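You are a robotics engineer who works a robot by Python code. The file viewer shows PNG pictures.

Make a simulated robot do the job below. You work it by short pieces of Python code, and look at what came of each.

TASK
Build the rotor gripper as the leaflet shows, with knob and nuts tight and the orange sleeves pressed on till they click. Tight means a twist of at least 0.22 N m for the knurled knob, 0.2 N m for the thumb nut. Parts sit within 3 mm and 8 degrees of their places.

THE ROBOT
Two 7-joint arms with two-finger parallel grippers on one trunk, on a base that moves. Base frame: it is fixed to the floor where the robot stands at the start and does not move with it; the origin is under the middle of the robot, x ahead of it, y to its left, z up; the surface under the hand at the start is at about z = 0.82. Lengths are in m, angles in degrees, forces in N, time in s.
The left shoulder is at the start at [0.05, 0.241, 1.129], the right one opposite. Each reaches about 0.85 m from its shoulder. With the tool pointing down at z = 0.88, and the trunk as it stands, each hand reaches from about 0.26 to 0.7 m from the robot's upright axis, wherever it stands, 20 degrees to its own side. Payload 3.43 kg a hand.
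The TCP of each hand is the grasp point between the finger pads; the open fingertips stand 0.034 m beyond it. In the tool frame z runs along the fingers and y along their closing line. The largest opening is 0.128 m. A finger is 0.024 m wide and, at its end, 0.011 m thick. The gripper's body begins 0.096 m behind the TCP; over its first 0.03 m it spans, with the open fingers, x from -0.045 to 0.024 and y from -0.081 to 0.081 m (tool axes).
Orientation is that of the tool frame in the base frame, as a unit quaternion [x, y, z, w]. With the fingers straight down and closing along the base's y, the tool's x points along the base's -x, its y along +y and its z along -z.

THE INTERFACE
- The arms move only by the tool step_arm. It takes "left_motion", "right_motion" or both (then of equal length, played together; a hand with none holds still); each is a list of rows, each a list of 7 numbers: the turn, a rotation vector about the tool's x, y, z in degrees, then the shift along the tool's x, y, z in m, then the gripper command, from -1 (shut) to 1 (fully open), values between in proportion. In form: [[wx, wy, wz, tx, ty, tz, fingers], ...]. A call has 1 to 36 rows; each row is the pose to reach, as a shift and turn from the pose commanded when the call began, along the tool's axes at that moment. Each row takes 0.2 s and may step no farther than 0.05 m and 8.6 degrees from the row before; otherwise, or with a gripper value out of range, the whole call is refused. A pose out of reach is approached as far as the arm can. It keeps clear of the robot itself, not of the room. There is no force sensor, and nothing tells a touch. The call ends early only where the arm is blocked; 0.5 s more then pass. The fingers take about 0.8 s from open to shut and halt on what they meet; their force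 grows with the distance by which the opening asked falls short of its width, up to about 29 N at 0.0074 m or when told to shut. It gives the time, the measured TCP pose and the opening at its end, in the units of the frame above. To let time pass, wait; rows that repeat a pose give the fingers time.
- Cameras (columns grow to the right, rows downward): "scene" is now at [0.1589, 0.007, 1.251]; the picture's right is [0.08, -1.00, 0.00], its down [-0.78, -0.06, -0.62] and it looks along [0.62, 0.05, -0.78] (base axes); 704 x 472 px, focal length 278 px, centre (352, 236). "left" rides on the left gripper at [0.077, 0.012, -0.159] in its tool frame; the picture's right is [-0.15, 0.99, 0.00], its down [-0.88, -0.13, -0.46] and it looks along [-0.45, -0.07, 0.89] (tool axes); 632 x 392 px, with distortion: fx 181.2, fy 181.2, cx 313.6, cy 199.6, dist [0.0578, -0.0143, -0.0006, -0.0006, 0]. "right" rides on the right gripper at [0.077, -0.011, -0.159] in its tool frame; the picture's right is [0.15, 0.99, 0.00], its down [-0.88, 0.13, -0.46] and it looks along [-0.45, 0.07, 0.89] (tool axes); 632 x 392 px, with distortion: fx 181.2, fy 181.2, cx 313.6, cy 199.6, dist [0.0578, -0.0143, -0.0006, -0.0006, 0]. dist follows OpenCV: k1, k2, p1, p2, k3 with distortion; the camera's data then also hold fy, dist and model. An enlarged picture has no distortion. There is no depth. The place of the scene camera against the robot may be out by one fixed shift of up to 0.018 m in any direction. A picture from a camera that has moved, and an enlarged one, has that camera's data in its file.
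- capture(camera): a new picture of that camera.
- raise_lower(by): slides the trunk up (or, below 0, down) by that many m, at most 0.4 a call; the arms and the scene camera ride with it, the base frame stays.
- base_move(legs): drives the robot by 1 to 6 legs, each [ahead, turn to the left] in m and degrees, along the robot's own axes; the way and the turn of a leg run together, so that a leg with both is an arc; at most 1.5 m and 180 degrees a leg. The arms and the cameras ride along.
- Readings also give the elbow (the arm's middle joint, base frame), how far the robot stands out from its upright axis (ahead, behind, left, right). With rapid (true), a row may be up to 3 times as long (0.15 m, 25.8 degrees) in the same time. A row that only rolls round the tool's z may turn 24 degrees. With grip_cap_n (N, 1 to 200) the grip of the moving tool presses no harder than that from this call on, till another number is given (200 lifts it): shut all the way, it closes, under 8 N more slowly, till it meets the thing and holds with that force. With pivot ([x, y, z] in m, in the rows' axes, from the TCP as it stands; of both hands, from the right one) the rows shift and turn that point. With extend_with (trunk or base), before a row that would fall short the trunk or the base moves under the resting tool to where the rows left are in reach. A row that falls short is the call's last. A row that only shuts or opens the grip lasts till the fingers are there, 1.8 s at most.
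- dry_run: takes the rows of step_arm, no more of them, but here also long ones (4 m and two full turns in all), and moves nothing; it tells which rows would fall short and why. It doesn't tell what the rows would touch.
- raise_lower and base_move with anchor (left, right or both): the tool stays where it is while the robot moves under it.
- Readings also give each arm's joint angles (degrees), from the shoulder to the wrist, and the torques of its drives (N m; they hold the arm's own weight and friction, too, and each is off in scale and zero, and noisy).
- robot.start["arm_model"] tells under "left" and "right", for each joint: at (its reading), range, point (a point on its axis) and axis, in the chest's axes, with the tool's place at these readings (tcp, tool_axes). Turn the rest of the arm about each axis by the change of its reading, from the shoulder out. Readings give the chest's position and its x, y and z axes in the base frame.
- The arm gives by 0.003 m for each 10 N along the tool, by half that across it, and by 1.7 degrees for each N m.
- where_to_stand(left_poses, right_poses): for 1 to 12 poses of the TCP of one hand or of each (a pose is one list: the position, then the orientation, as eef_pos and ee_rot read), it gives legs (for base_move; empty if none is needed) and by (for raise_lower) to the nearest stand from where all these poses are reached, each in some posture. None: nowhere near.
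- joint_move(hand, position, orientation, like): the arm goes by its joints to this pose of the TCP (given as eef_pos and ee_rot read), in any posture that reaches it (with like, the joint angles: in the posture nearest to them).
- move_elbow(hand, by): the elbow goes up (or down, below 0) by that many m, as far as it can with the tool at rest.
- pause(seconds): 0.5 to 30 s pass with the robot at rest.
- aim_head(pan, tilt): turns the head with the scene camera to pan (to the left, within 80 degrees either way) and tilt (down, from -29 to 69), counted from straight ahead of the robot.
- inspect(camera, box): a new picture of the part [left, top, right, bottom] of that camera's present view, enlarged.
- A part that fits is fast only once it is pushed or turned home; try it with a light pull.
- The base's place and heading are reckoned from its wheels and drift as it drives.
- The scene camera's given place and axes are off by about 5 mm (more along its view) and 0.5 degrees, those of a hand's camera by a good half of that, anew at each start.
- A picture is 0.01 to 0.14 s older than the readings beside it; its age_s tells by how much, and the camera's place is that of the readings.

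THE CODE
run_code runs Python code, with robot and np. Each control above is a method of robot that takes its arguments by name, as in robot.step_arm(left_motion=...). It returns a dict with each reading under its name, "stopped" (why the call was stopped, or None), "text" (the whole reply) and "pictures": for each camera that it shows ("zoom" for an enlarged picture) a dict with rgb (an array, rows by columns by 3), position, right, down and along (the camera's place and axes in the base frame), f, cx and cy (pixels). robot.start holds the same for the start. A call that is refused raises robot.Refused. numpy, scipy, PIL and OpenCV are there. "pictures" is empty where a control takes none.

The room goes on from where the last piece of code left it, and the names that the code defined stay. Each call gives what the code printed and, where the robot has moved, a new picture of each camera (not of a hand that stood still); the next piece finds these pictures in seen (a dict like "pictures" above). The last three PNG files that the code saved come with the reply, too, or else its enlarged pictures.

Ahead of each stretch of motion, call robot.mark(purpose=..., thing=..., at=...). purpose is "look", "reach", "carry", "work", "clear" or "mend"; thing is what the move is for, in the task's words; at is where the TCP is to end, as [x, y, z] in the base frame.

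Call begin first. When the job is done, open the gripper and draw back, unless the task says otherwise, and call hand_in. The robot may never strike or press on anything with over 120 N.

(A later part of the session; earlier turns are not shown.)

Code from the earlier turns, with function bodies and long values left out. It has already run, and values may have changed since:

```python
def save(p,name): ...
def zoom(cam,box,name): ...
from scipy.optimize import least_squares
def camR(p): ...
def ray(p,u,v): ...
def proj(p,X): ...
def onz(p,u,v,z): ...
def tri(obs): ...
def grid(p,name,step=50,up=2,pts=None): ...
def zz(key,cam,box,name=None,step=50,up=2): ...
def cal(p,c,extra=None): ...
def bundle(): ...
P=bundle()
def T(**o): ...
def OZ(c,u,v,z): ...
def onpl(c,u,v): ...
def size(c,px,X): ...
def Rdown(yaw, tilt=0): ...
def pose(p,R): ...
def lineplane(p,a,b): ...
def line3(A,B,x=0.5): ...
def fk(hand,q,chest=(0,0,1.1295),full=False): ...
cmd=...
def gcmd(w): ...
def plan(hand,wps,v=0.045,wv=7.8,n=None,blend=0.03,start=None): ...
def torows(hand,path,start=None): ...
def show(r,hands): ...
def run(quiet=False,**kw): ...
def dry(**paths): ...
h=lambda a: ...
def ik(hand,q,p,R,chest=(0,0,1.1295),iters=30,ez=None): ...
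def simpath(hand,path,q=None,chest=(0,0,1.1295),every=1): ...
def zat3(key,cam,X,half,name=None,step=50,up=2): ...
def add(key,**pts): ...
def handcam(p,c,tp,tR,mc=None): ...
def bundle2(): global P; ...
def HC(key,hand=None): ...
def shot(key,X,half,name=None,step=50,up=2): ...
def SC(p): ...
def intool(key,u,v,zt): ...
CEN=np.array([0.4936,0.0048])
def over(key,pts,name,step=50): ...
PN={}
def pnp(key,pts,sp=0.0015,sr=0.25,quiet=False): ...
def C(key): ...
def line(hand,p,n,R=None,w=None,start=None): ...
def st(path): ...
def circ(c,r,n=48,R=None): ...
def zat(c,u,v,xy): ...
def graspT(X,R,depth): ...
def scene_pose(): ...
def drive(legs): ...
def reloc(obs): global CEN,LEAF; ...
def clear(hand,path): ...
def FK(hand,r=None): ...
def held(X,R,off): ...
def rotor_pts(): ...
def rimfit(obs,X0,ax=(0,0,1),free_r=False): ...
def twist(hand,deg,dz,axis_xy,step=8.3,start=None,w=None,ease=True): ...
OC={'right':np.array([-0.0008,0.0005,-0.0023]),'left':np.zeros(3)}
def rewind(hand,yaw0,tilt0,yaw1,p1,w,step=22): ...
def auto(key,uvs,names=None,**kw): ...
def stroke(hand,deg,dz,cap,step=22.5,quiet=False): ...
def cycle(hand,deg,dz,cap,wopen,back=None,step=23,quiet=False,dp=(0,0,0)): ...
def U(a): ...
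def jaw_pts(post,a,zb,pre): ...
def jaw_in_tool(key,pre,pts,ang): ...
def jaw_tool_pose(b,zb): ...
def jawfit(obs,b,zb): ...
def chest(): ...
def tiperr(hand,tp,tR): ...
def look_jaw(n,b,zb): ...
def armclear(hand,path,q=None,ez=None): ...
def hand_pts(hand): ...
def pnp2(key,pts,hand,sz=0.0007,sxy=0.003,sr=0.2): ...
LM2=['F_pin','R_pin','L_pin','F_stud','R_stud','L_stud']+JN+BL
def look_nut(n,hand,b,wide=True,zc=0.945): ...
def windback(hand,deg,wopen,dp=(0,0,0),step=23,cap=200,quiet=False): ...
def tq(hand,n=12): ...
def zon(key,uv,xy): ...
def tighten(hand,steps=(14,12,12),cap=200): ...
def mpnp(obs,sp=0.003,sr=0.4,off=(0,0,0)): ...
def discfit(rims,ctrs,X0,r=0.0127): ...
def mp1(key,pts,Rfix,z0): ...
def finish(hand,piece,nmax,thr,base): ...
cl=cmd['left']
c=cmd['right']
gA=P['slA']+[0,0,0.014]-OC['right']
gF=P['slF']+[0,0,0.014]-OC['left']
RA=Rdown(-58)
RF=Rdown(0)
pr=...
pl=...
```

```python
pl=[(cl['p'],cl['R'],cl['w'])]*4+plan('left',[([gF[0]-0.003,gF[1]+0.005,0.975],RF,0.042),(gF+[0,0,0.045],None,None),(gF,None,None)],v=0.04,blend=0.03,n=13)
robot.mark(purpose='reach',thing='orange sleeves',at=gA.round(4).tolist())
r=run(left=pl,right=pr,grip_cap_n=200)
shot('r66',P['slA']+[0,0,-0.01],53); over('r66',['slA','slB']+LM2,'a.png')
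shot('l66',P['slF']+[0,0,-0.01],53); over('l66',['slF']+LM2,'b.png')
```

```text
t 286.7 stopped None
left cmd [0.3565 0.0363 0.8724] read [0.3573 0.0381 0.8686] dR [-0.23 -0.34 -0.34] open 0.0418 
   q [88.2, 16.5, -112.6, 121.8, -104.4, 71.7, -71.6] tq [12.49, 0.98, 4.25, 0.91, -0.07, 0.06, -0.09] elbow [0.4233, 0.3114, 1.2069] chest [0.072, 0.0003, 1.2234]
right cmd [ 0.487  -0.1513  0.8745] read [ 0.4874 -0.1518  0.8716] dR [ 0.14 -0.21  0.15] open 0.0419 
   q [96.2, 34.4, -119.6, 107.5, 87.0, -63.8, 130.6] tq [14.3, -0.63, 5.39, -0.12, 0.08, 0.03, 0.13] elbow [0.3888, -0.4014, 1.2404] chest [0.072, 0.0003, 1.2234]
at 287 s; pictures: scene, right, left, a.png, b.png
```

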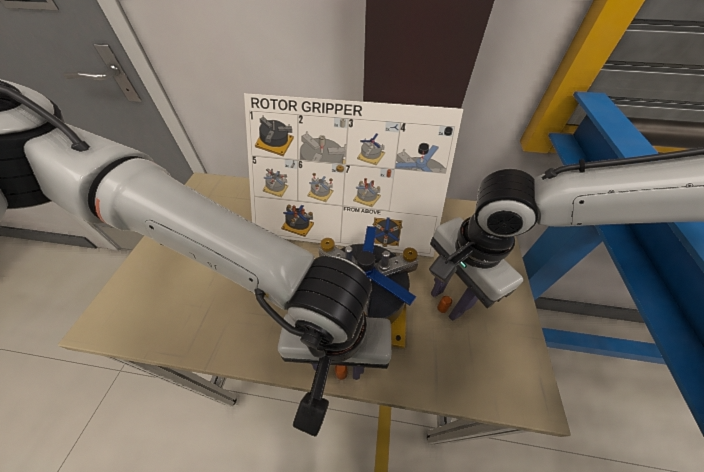

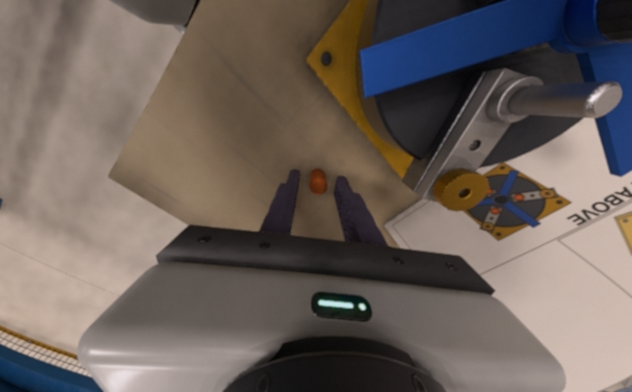

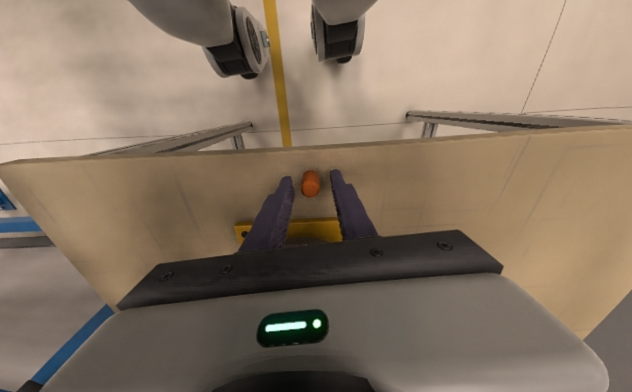

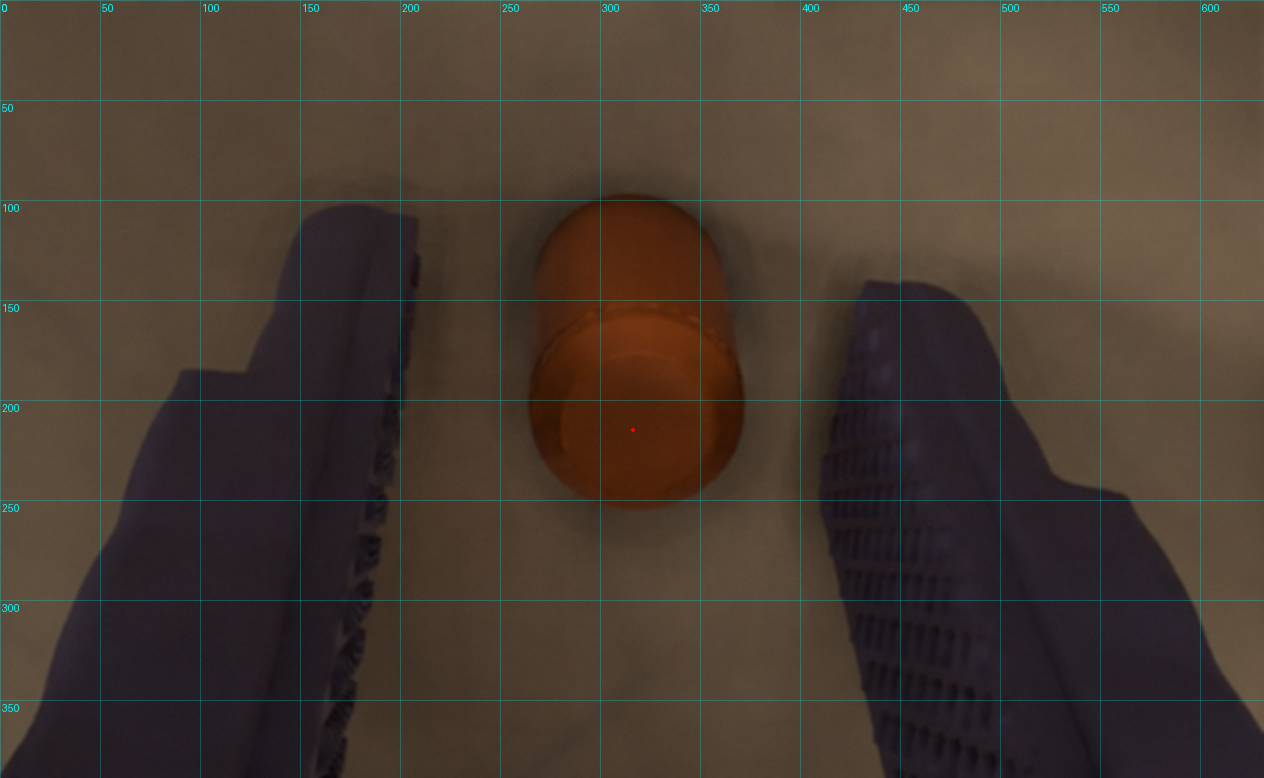

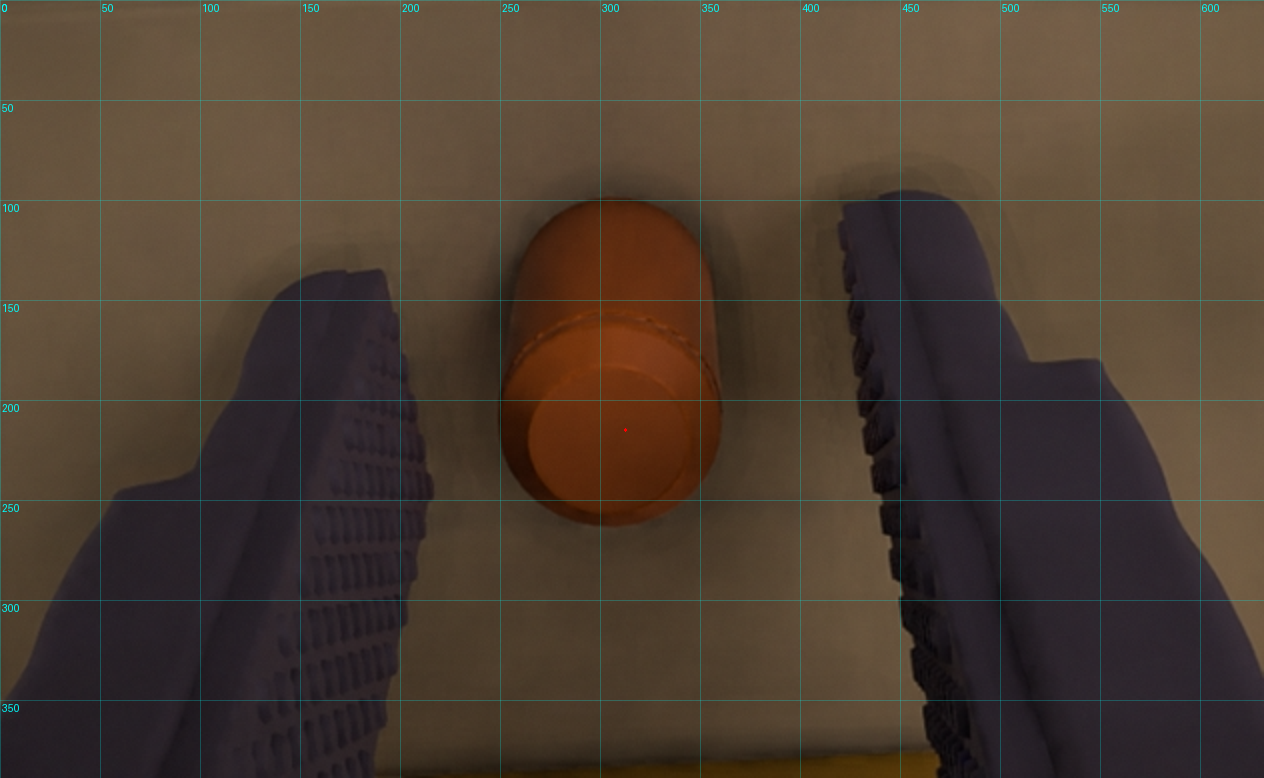

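```python
a=intool('r66',638,425,0.014); b=intool('l66',610,441,0.012); print(a,b)
cl=cmd['left']; c=cmd['right']
pr=[(c['p']+c['R'].apply([0,a[1]*0.7,0]),c['R'],0.03)]; pl=[(cl['p']+cl['R'].apply([0,b[1]*0.9,0]),cl['R'],0.03)]
pr+=[(pr[0][0],pr[0][1],0.0)]; pl+=[(pl[0][0],pl[0][1],0.0)]
r=run(left=pl,right=pr,grip_cap_n=200)
shot('r67',P['slA']+[0,0,-0.01],53); over('r67',['slA','slB']+LM2,'a.png')
shot('l67',P['slF']+[0,0,-0.01],53); over('l67',['slF']+LM2,'b.png')
shot('s67',P['slA']+[0,0,-0.01],40); over('s67',['slA']+LM2,'c.png')
```

```text
[0.0021 0.0005 0.014 ] [ 0.0009 -0.0016  0.012 ]
t 287.6 stopped None
left cmd [0.3565 0.0348 0.8724] read [0.3558 0.0355 0.8714] dR [-0.23 -0.34 -0.34] open 0.0186 
   q [88.1, 16.2, -112.5, 121.5, -104.3, 71.8, -71.6] tq [12.24, 0.97, 4.16, 1.35, -0.14, 0.01, -0.06] elbow [0.4253, 0.3115, 1.206] chest [0.072, 0.0003, 1.2234]
right cmd [ 0.4872 -0.1511  0.8745] read [ 0.4874 -0.1518  0.8716] dR [ 0.14 -0.21  0.15] open 0.0188 
   q [96.2, 34.4, -119.6, 107.5, 87.0, -63.8, 130.6] tq [14.04, -0.79, 5.34, -0.21, 0.05, 0.04, 0.1] elbow [0.3888, -0.4014, 1.2404] chest [0.072, 0.0003, 1.2234]
at 288 s; pictures: scene, right, left, a.png, b.png, c.png
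```

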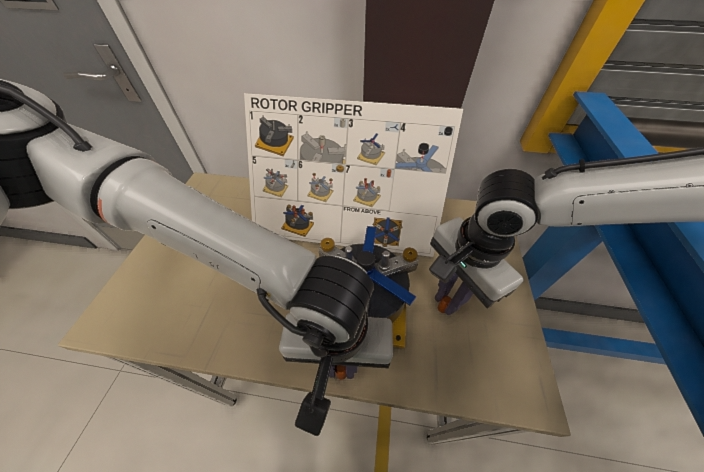

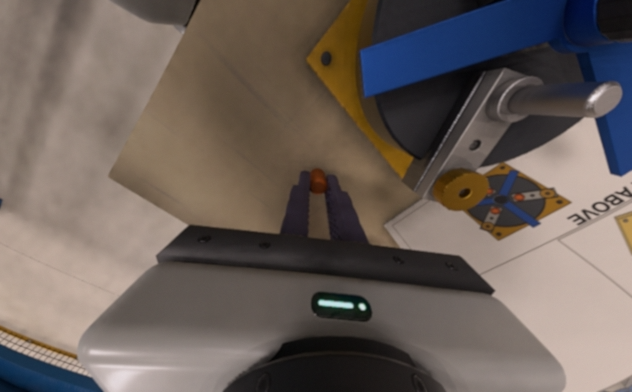

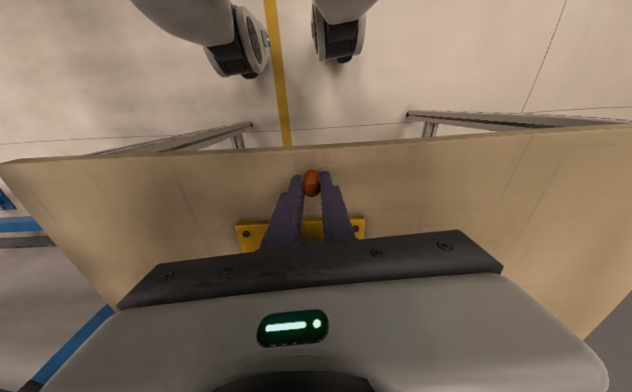

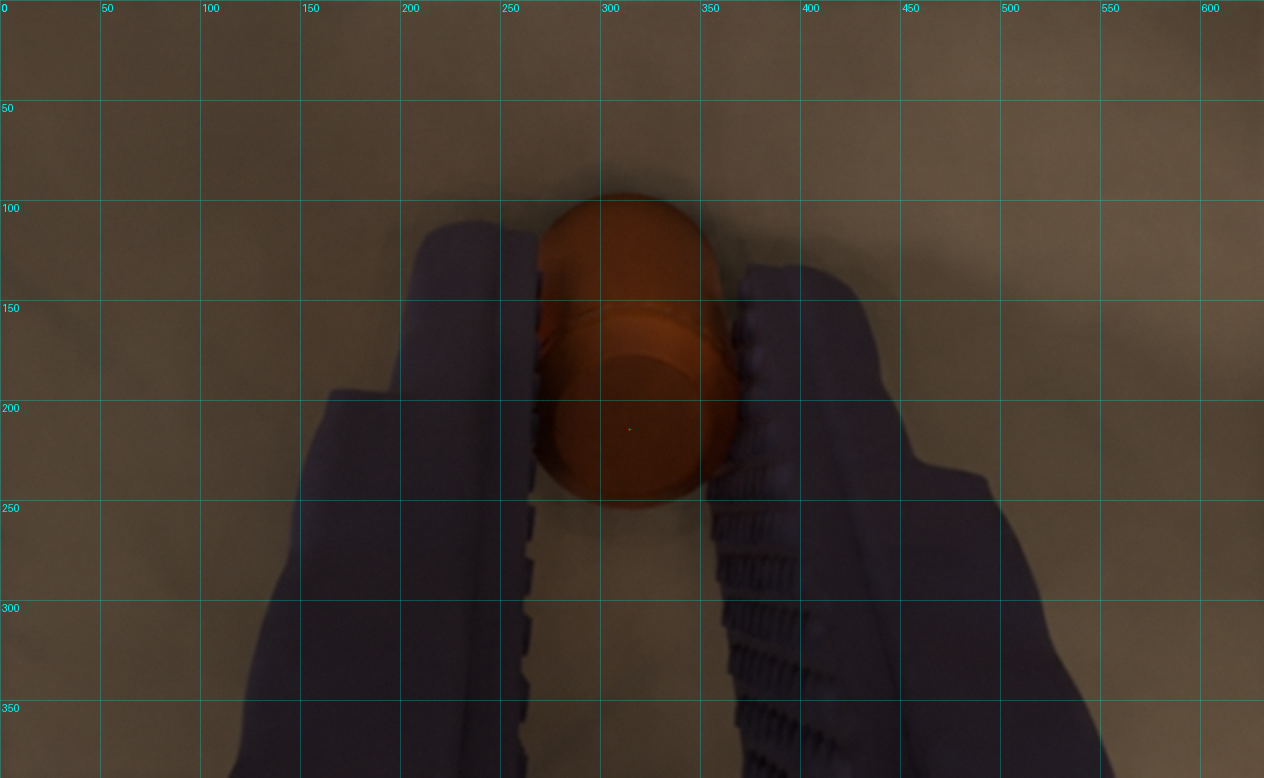

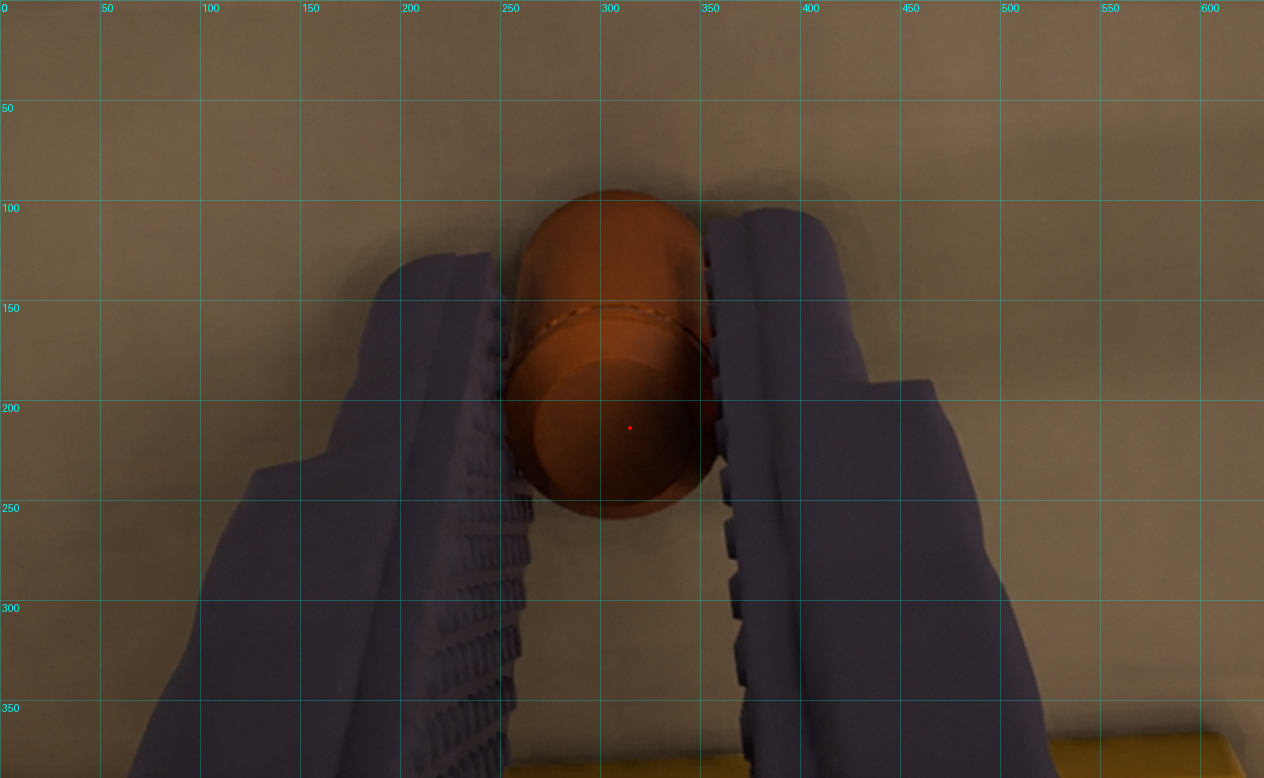

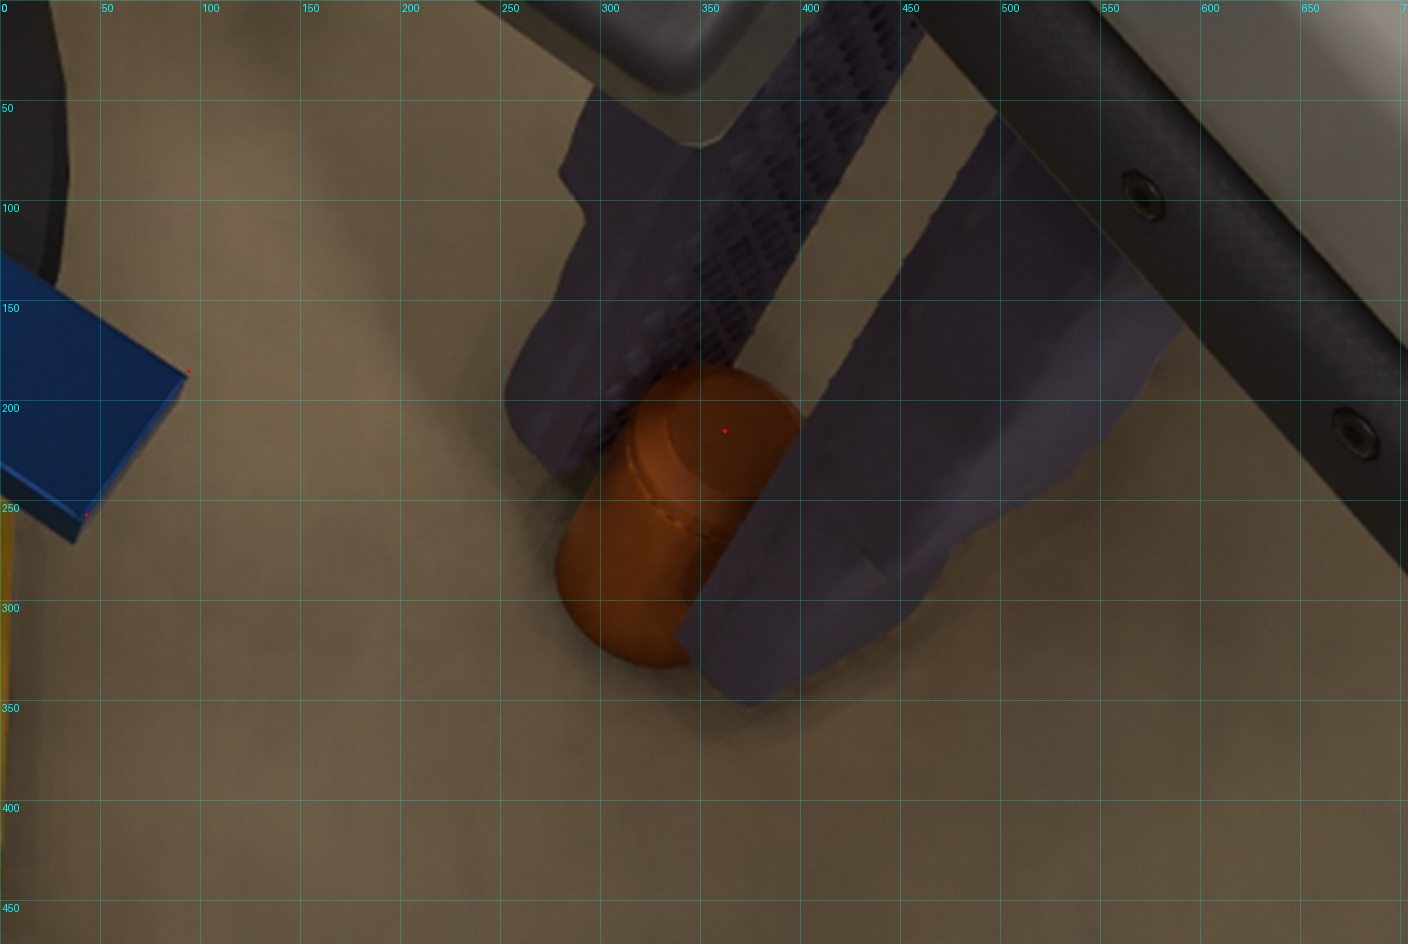

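```python
SA=intool('r67',633,425,0.014); SF=intool('l67',615,434,0.012)
print(SA,intool('r67',624,193,0.051),SF,intool('l67',617,190,0.049))
cl=cmd['left']; c=cmd['right']; RJ=Rdown(-52)
pJ=held([*P['JR_post'][:2],0.963+0.006+0.037],RJ,SA)-OC['right']
pr=plan('right',[([c['p'][0],c['p'][1],1.01],None,None),([pJ[0]-0.004,pJ[1]-0.03,1.04],RJ,None),(pJ+[0,0,0.008],None,None),(pJ,None,None)],v=0.04,blend=0.02,n=13)
WL=np.array([0.46,0.21,1.035])
pl=plan('left',[([cl['p'][0]-0.002,cl['p'][1]+0.004,1.0],None,None),([0.385,0.12,1.035],Rdown(15),None),(WL,Rdown(40),None)],v=0.045,blend=0.025,n=13)
for a,b in zip(pl,pr): print(a[0].round(3),b[0].round(3))
print(armclear('right',pr),clear('right',pr),armclear('left',pl),clear('left',pl))
dry(left=pl,right=pr)
```

```text
[0.0021 0.     0.014 ] [ 0.0118 -0.0015  0.051 ] [ 0.0014 -0.0001  0.012 ] [0.0116 0.0013 0.049 ]
[0.356 0.035 0.885] [ 0.487 -0.151  0.884]
[0.356 0.036 0.912] [ 0.487 -0.151  0.904]
[0.355 0.037 0.944] [ 0.487 -0.151  0.928]
[0.355 0.038 0.977] [ 0.487 -0.151  0.953]
[0.359 0.05  1.002] [ 0.487 -0.151  0.977]
[0.368 0.075 1.016] [ 0.488 -0.149  1.   ]
[0.379 0.103 1.028] [ 0.491 -0.136  1.015]
[0.392 0.128 1.034] [ 0.496 -0.113  1.022]
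[0.409 0.149 1.035] [ 0.501 -0.091  1.03 ]
[0.426 0.169 1.035] [ 0.506 -0.068  1.036]
[0.443 0.19  1.035] [ 0.51  -0.045  1.035]
[0.454 0.203 1.035] [ 0.512 -0.031  1.029]
[0.46  0.21  1.035] [ 0.512 -0.029  1.022]
(np.float64(0.098), array([ 108.,   16., -106.,   94.,  107.,  -78.,  126.]), array([ 0.412, -0.307,  1.313])) (np.float64(0.078), np.float64(0.16)) (np.float64(0.37), array([ 107.,   52., -100.,  119.,  -80.,   88.,  -74.]), array([0.32 , 0.476, 1.278])) (np.float64(0.204), np.float64(0.325))
every row is in reach
at 288 s; pictures: scene
```

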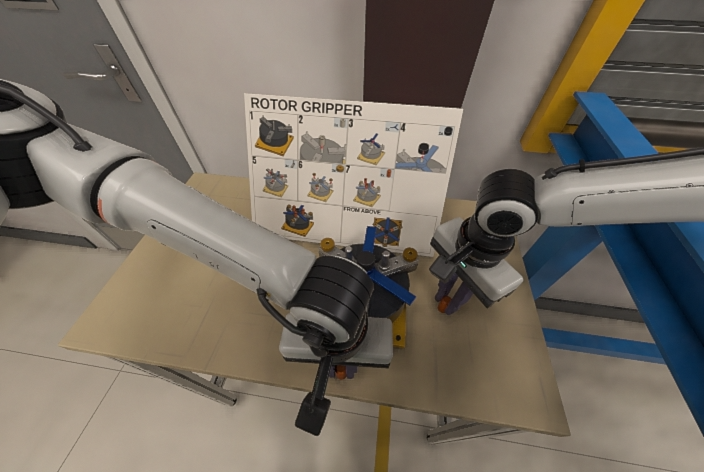

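```python
robot.mark(purpose='carry',thing='orange sleeve',at=pJ.round(4).tolist())
r=run(left=pl,right=pr)
shot('r68',[*CEN[:2],0.94],110); over('r68',LM2,'a.png')
shot('s68',[*P['JR_post'][:2],0.972],45); over('s68',LM2,'b.png')
shot('r68b',[*P['JR_post'][:2],0.975],53); over('r68b',LM2,'c.png')
```

```text
t 290.8 stopped None
left cmd [0.46  0.21  1.035] read [0.4602 0.2108 1.0332] dR [-0.1  -0.4  -0.13] open 0.0192 
   q [106.3, 52.6, -99.6, 119.6, -80.1, 88.3, -73.7] tq [12.23, -0.5, 4.46, -0.76, -0.19, -0.08, -0.04] elbow [0.3198, 0.4754, 1.2764] chest [0.0721, 0.0011, 1.2218]
right cmd [ 0.5121 -0.0292  1.0225] read [ 0.512  -0.0305  1.0183] dR [ 0.05 -0.15  0.21] open 0.0188 
   q [108.4, 15.9, -106.7, 94.2, 107.0, -77.9, 126.1] tq [14.93, 0.99, 5.9, -2.15, 0.02, 0.08, 0.05] elbow [0.4098, -0.3087, 1.3144] chest [0.0721, 0.0011, 1.2218]
at 291 s; pictures: scene, right, left, a.png, b.png, c.png
```

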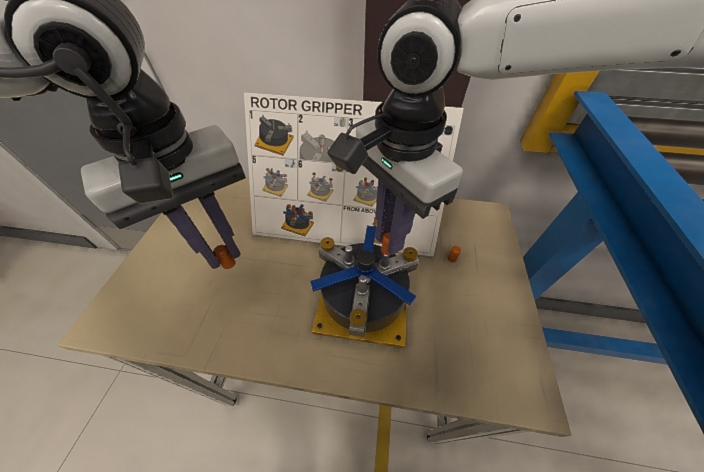

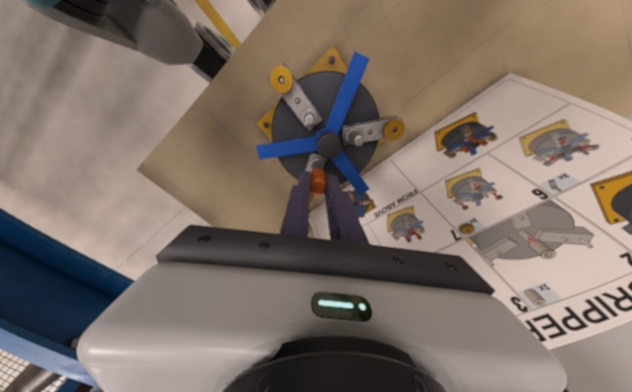

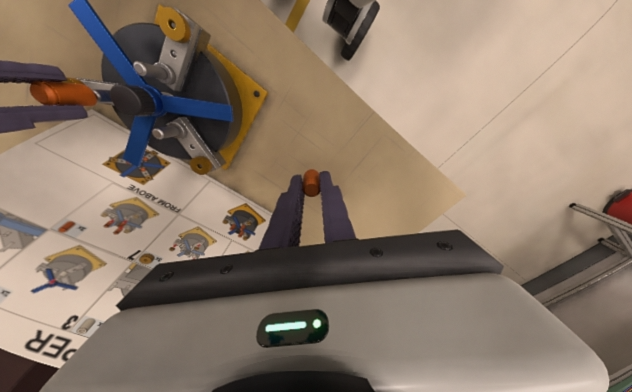

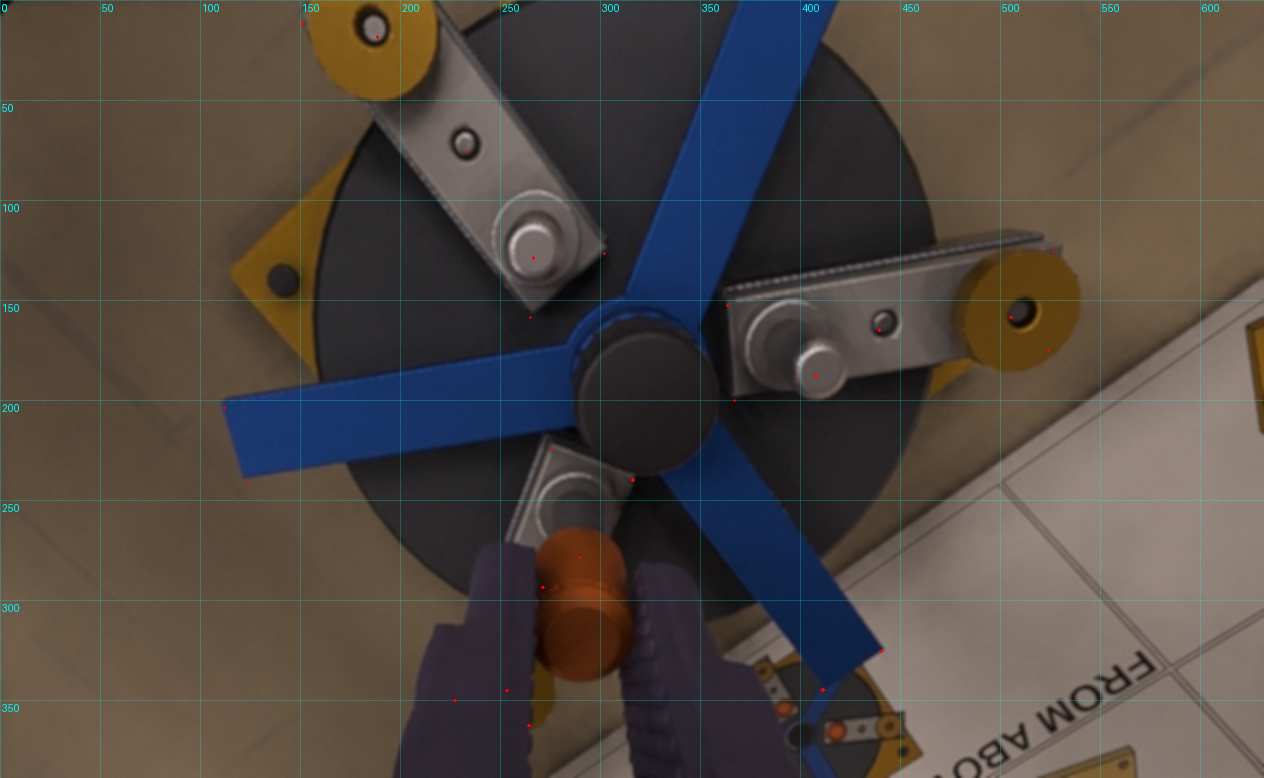

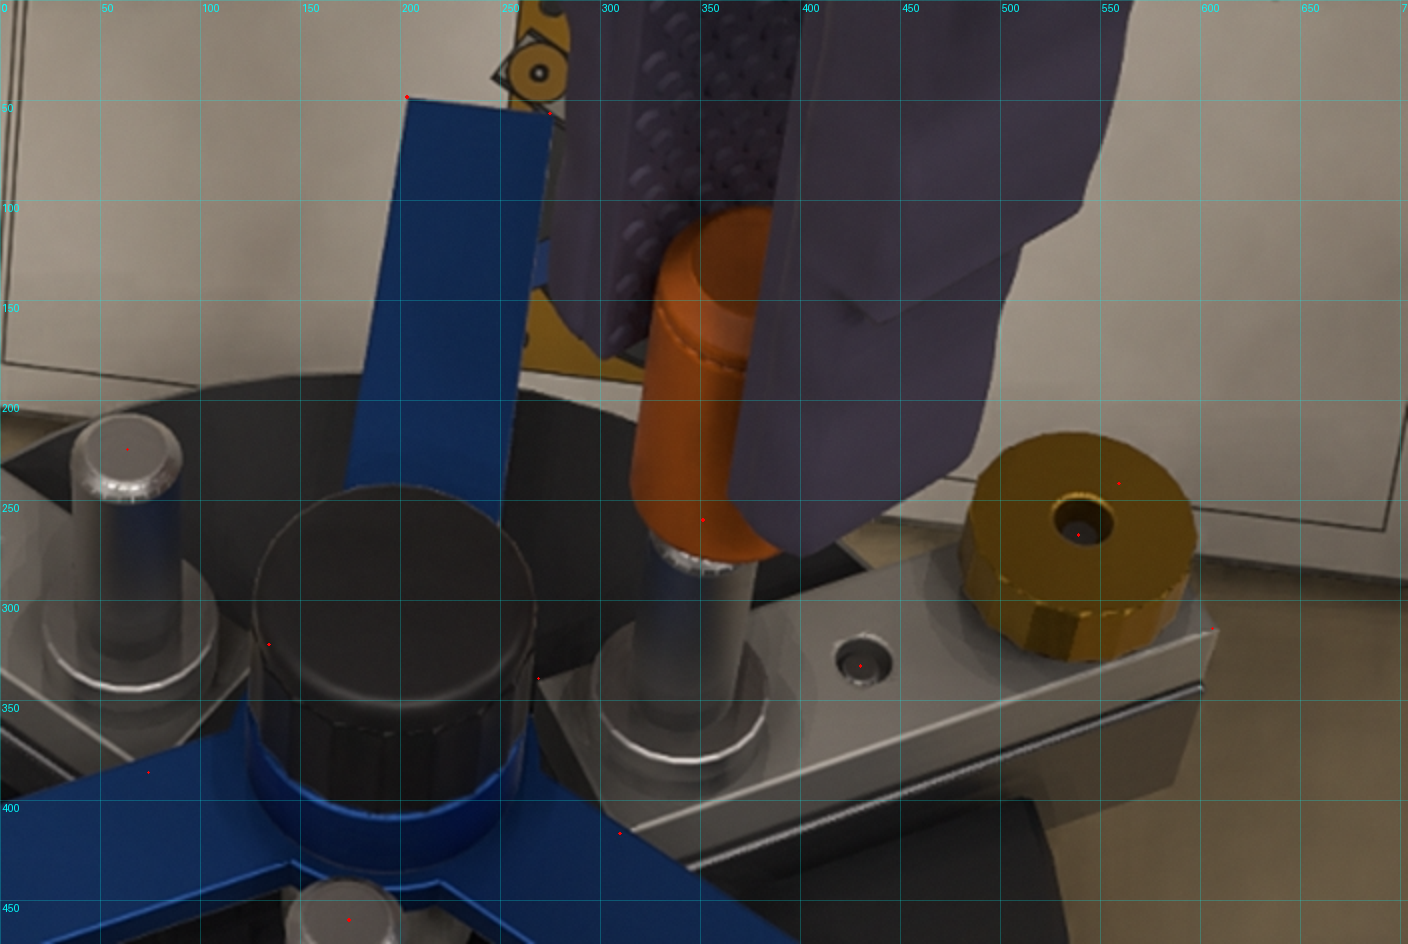

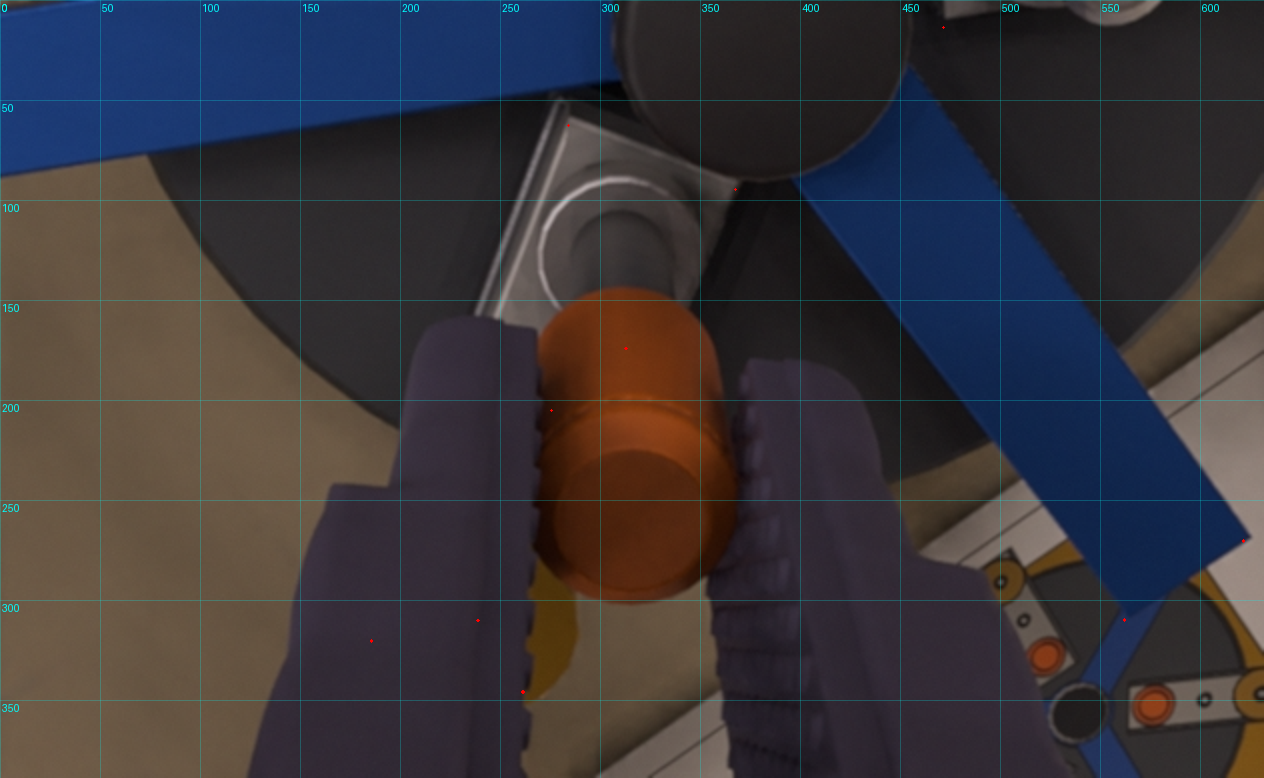

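```python
mpnp({'r68':{'JF_post':(532,250),'JL_post':(820,371),'JF_h1':(465,144),'JL_h1':(885,323),'bl_bm':(221,400),'bl_bp':(243,478),'F_stud':(374,27)},'r68b':{'bl_cp':(1251,538),'bl_cm':(1128,617),'JR_im':(570,118)}},off=OC['right'])
X=discfit({'s68':[(632,490),(645,525),(690,555),(735,563),(775,556)],'r68b':[(628,287),(570,306),(685,308),(710,345)]},{},[*P['JR_post'][:2],0.969],r=0.0096)
print('err mm',(X[:2]-P['JR_post'][:2])*1000,'by tool',PN['r68b'][0]+PN['r68b'][1].apply(SA+[0,0,0.037]), P['JR_post'])
shot('l68',[*P['JR_post'][:2],0.97],53); over('l68',LM2,'a.png')
```

```text
tool off cmd mm [ 1.24 -0.86 -2.27] deg [-0.11  0.06  0.  ] res [0.3, 0.3, -0.9, -0.5, -0.2, -1.1, 0.2, 0.8, -0.1, 2.1, 0.2, 0.1, 0.6, -0.2, -0.4, -0.1, 0.7, 0.2, -0.5, -0.3]
[ 0.5125 -0.0287  0.9665] [ 0.04  0.14 -0.18 -0.1   0.22  0.04 -0.05  0.04 -0.05]
err mm [ 1.68   -1.7987] by tool [ 0.512  -0.0285  0.9692] [ 0.5108 -0.027   0.963 ]
at 291 s; pictures: a.png
```

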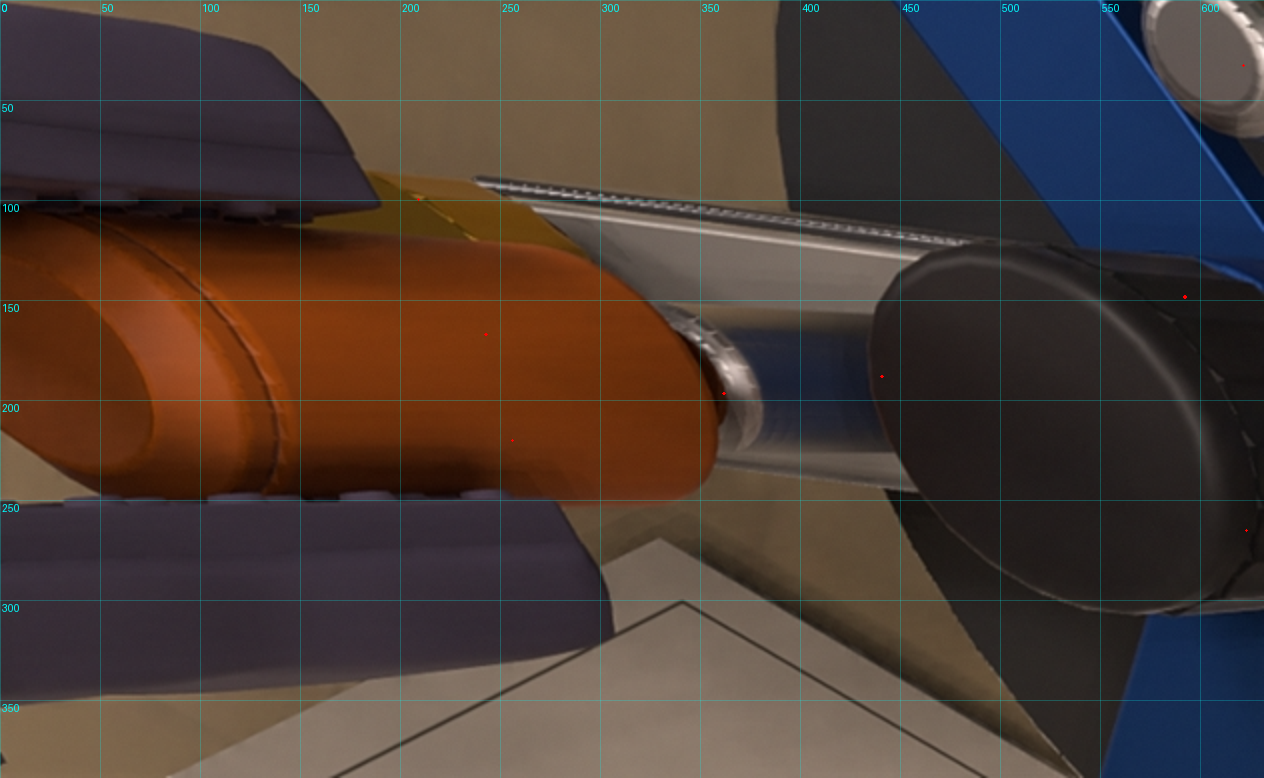

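```python
c=cmd['right']
pr=line('right',c['p']+[-0.0014,0.0016,-0.0005],2); pr+=line('right',pr[-1][0]+[0,0,-0.0075],3,start=st(pr))
r=run(right=pr)
shot('s69',[*P['JR_post'][:2],0.965],45); over('s69',LM2,'b.png')
shot('r69b',[*P['JR_post'][:2],0.968],53); over('r69b',LM2,'c.png')
shot('l69',[*P['JR_post'][:2],0.965],53); over('l69',LM2,'a.png')
```

```text
t 292.3 stopped None
right cmd [ 0.5107 -0.0276  1.0145] read [ 0.5113 -0.0287  1.0109] dR [-0.2  -0.41  0.21] open 0.0188 
   q [107.7, 15.6, -107.1, 94.9, 105.9, -77.0, 127.0] tq [14.54, 0.13, 5.64, -0.74, 0.68, 0.04, 0.12] elbow [0.4151, -0.3039, 1.3079] chest [0.0726, 0.0011, 1.2218]
at 292 s; pictures: scene, right, b.png, c.png, a.png
```

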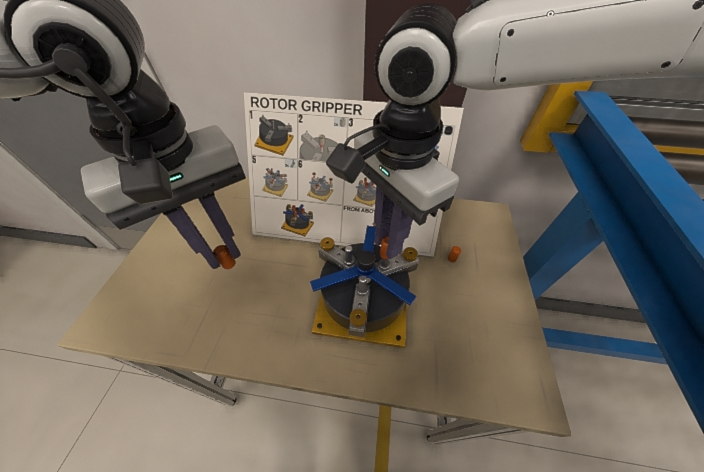

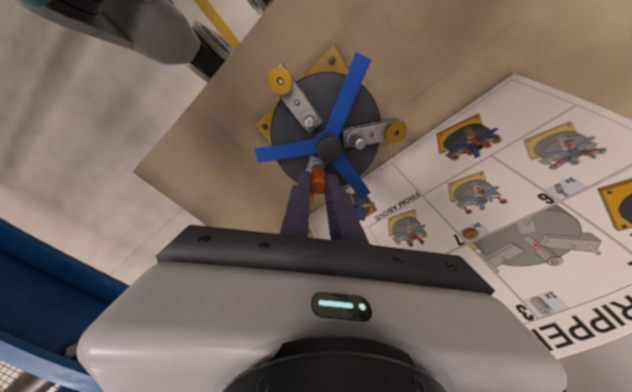

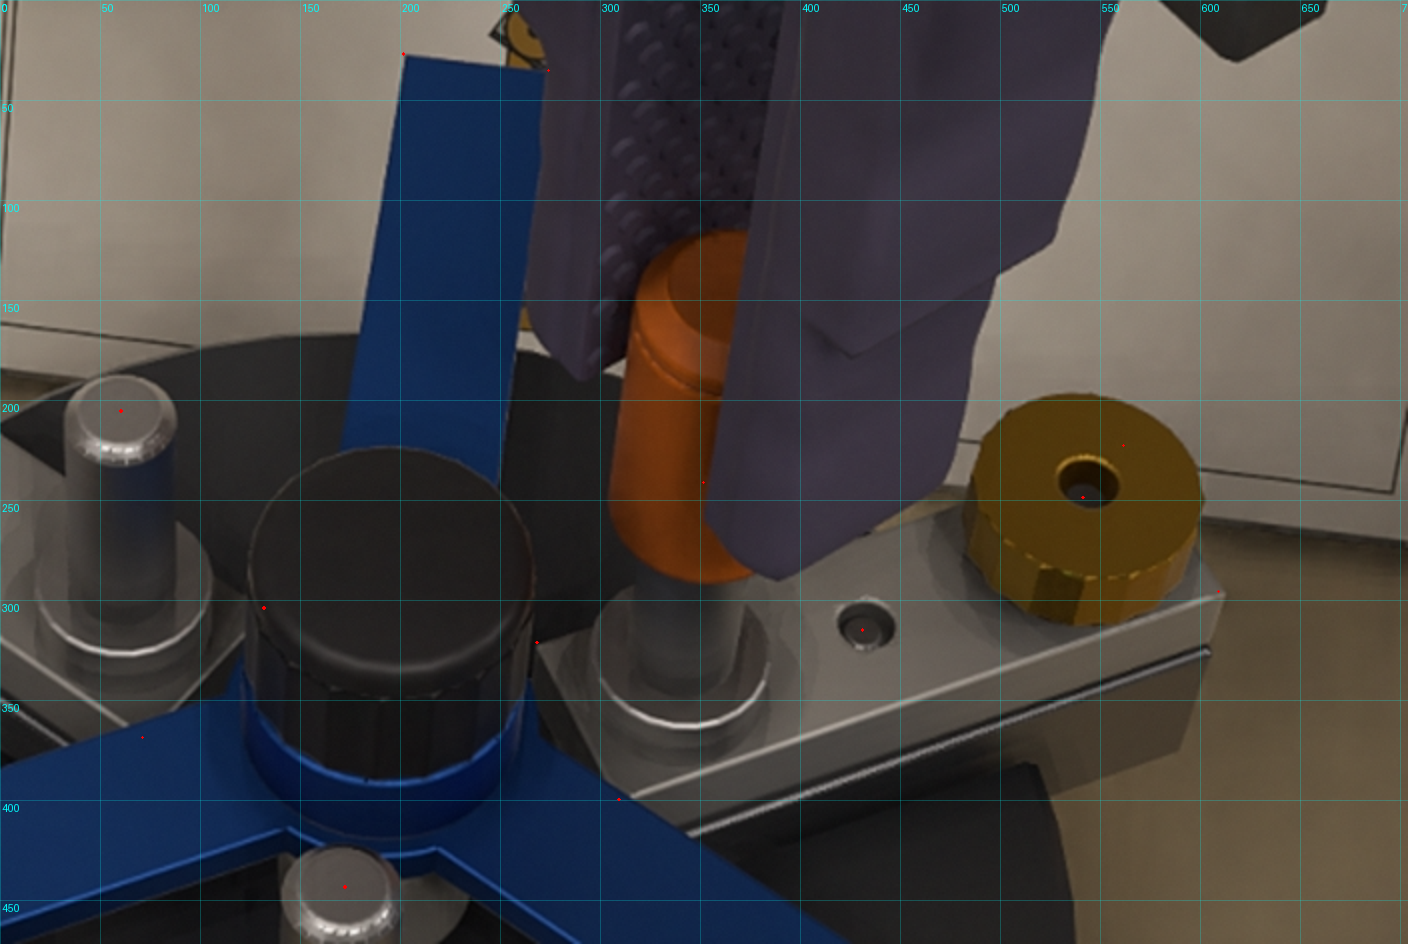

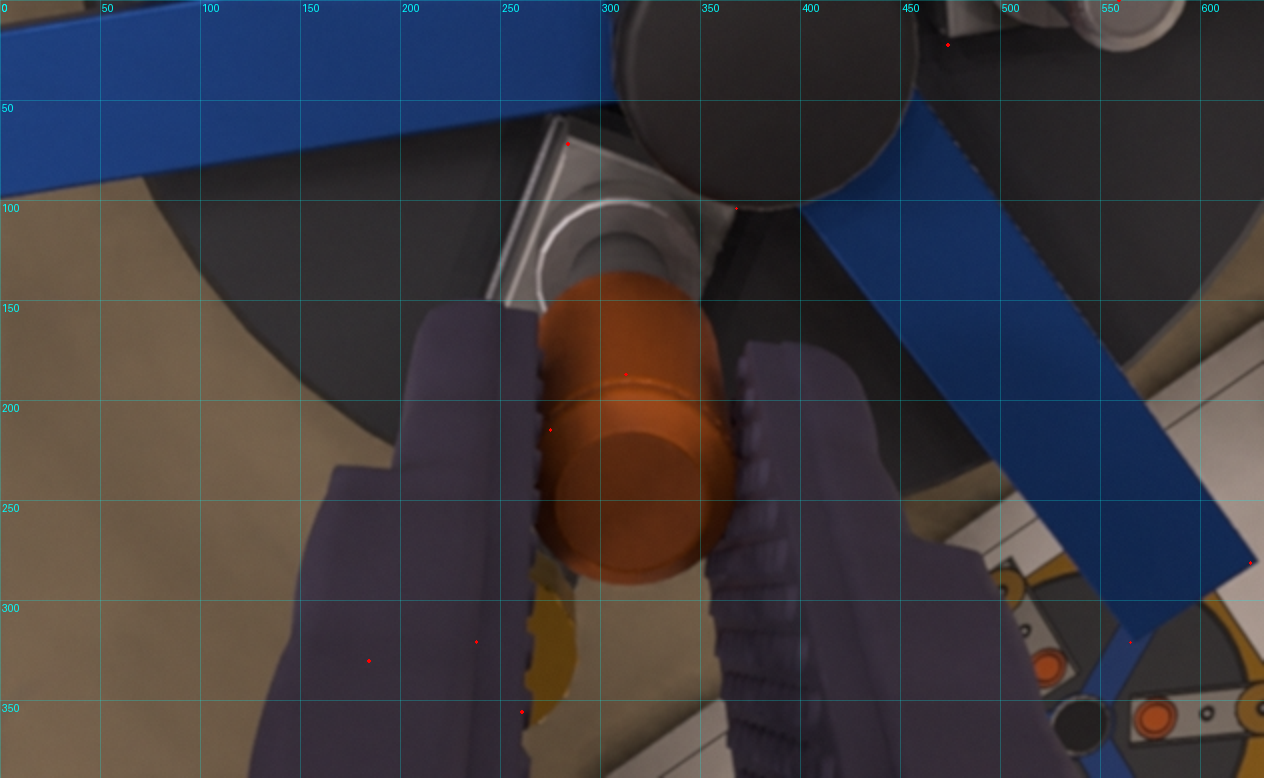

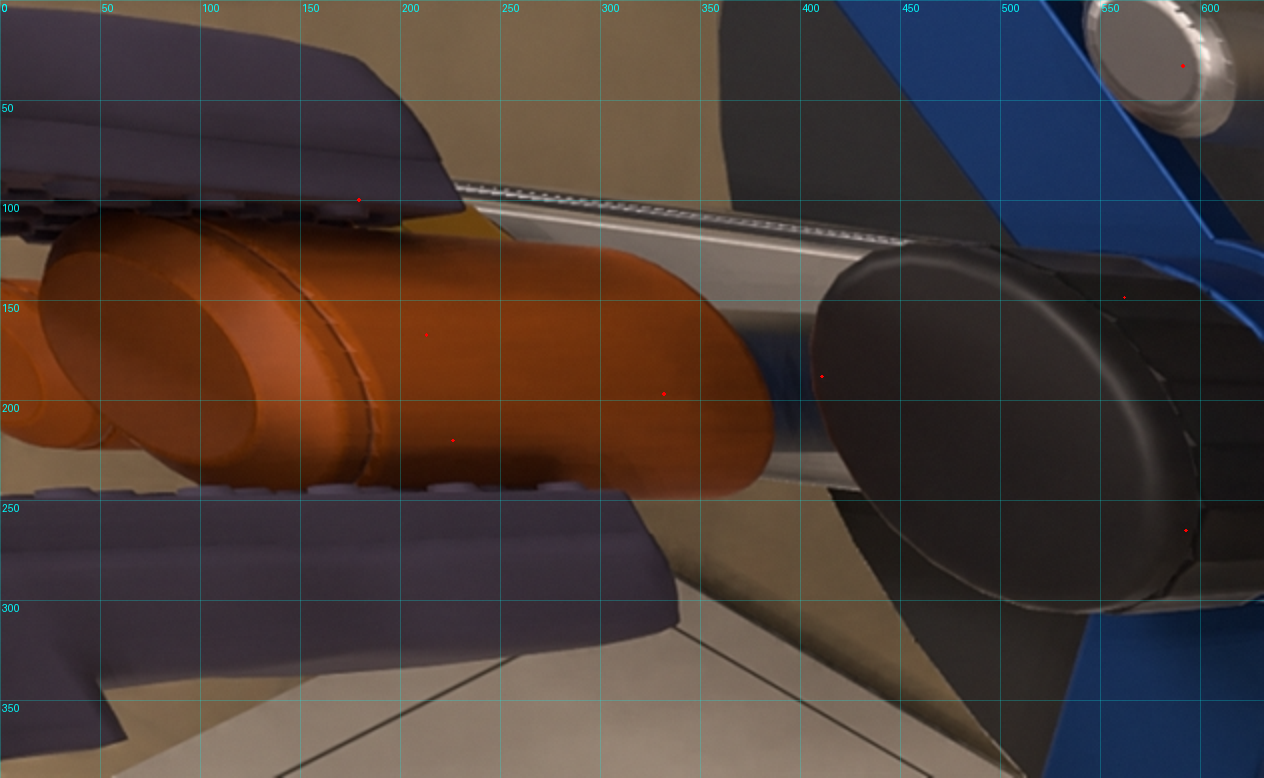

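```python
def rimz(key,pts,xy,z0=0.93):
    def res(x): return np.array([np.linalg.norm(OZ(key,u,v,x[0])[:2]-xy)-x[1] for u,v in pts])*1000
    s=least_squares(res,[z0,0.01],x_scale=0.001); print('z,r',s.x.round(4),s.fun.round(2)); return s.x
rimz('s69',[(594,655),(612,697),(650,720),(690,727),(735,714),(765,682),(768,660)],P['JR_post'][:2])
rimz('s69',[(608,508),(625,549),(660,574),(703,583),(750,575)],P['JR_post'][:2],0.958)
c=cmd['right']
robot.mark(purpose='work',thing='orange sleeve',at=(c['p']+[0,0,-0.03]).round(4).tolist())
r=run(right=plan('right',[(c['p']+[0,0,-0.022],None,None)],n=6))
shot('s70',[*P['JR_post'][:2],0.945],40); over('s70',LM2,'b.png')
shot('r70b',[*P['JR_post'][:2],0.95],53); over('r70b',LM2,'c.png')
```

```text
z,r [0.931 0.01 ] [-0.76 -0.19 -0.09  0.18  0.29  0.42  0.15]
z,r [0.9584 0.0097] [-0.05  0.06 -0.   -0.1   0.09]
t 293.7 stopped None
right cmd [ 0.5107 -0.0276  0.9925] read [ 0.5117 -0.0281  0.9907] dR [-0.1  -0.46  0.21] open 0.0188 
   q [105.6, 15.2, -108.3, 94.8, 103.9, -75.3, 127.6] tq [13.51, -1.41, 6.08, -0.74, 0.8, 0.35, 0.12] elbow [0.4163, -0.3039, 1.2991] chest [0.0724, 0.0009, 1.2218]
at 294 s; pictures: scene, right, b.png, c.png
```

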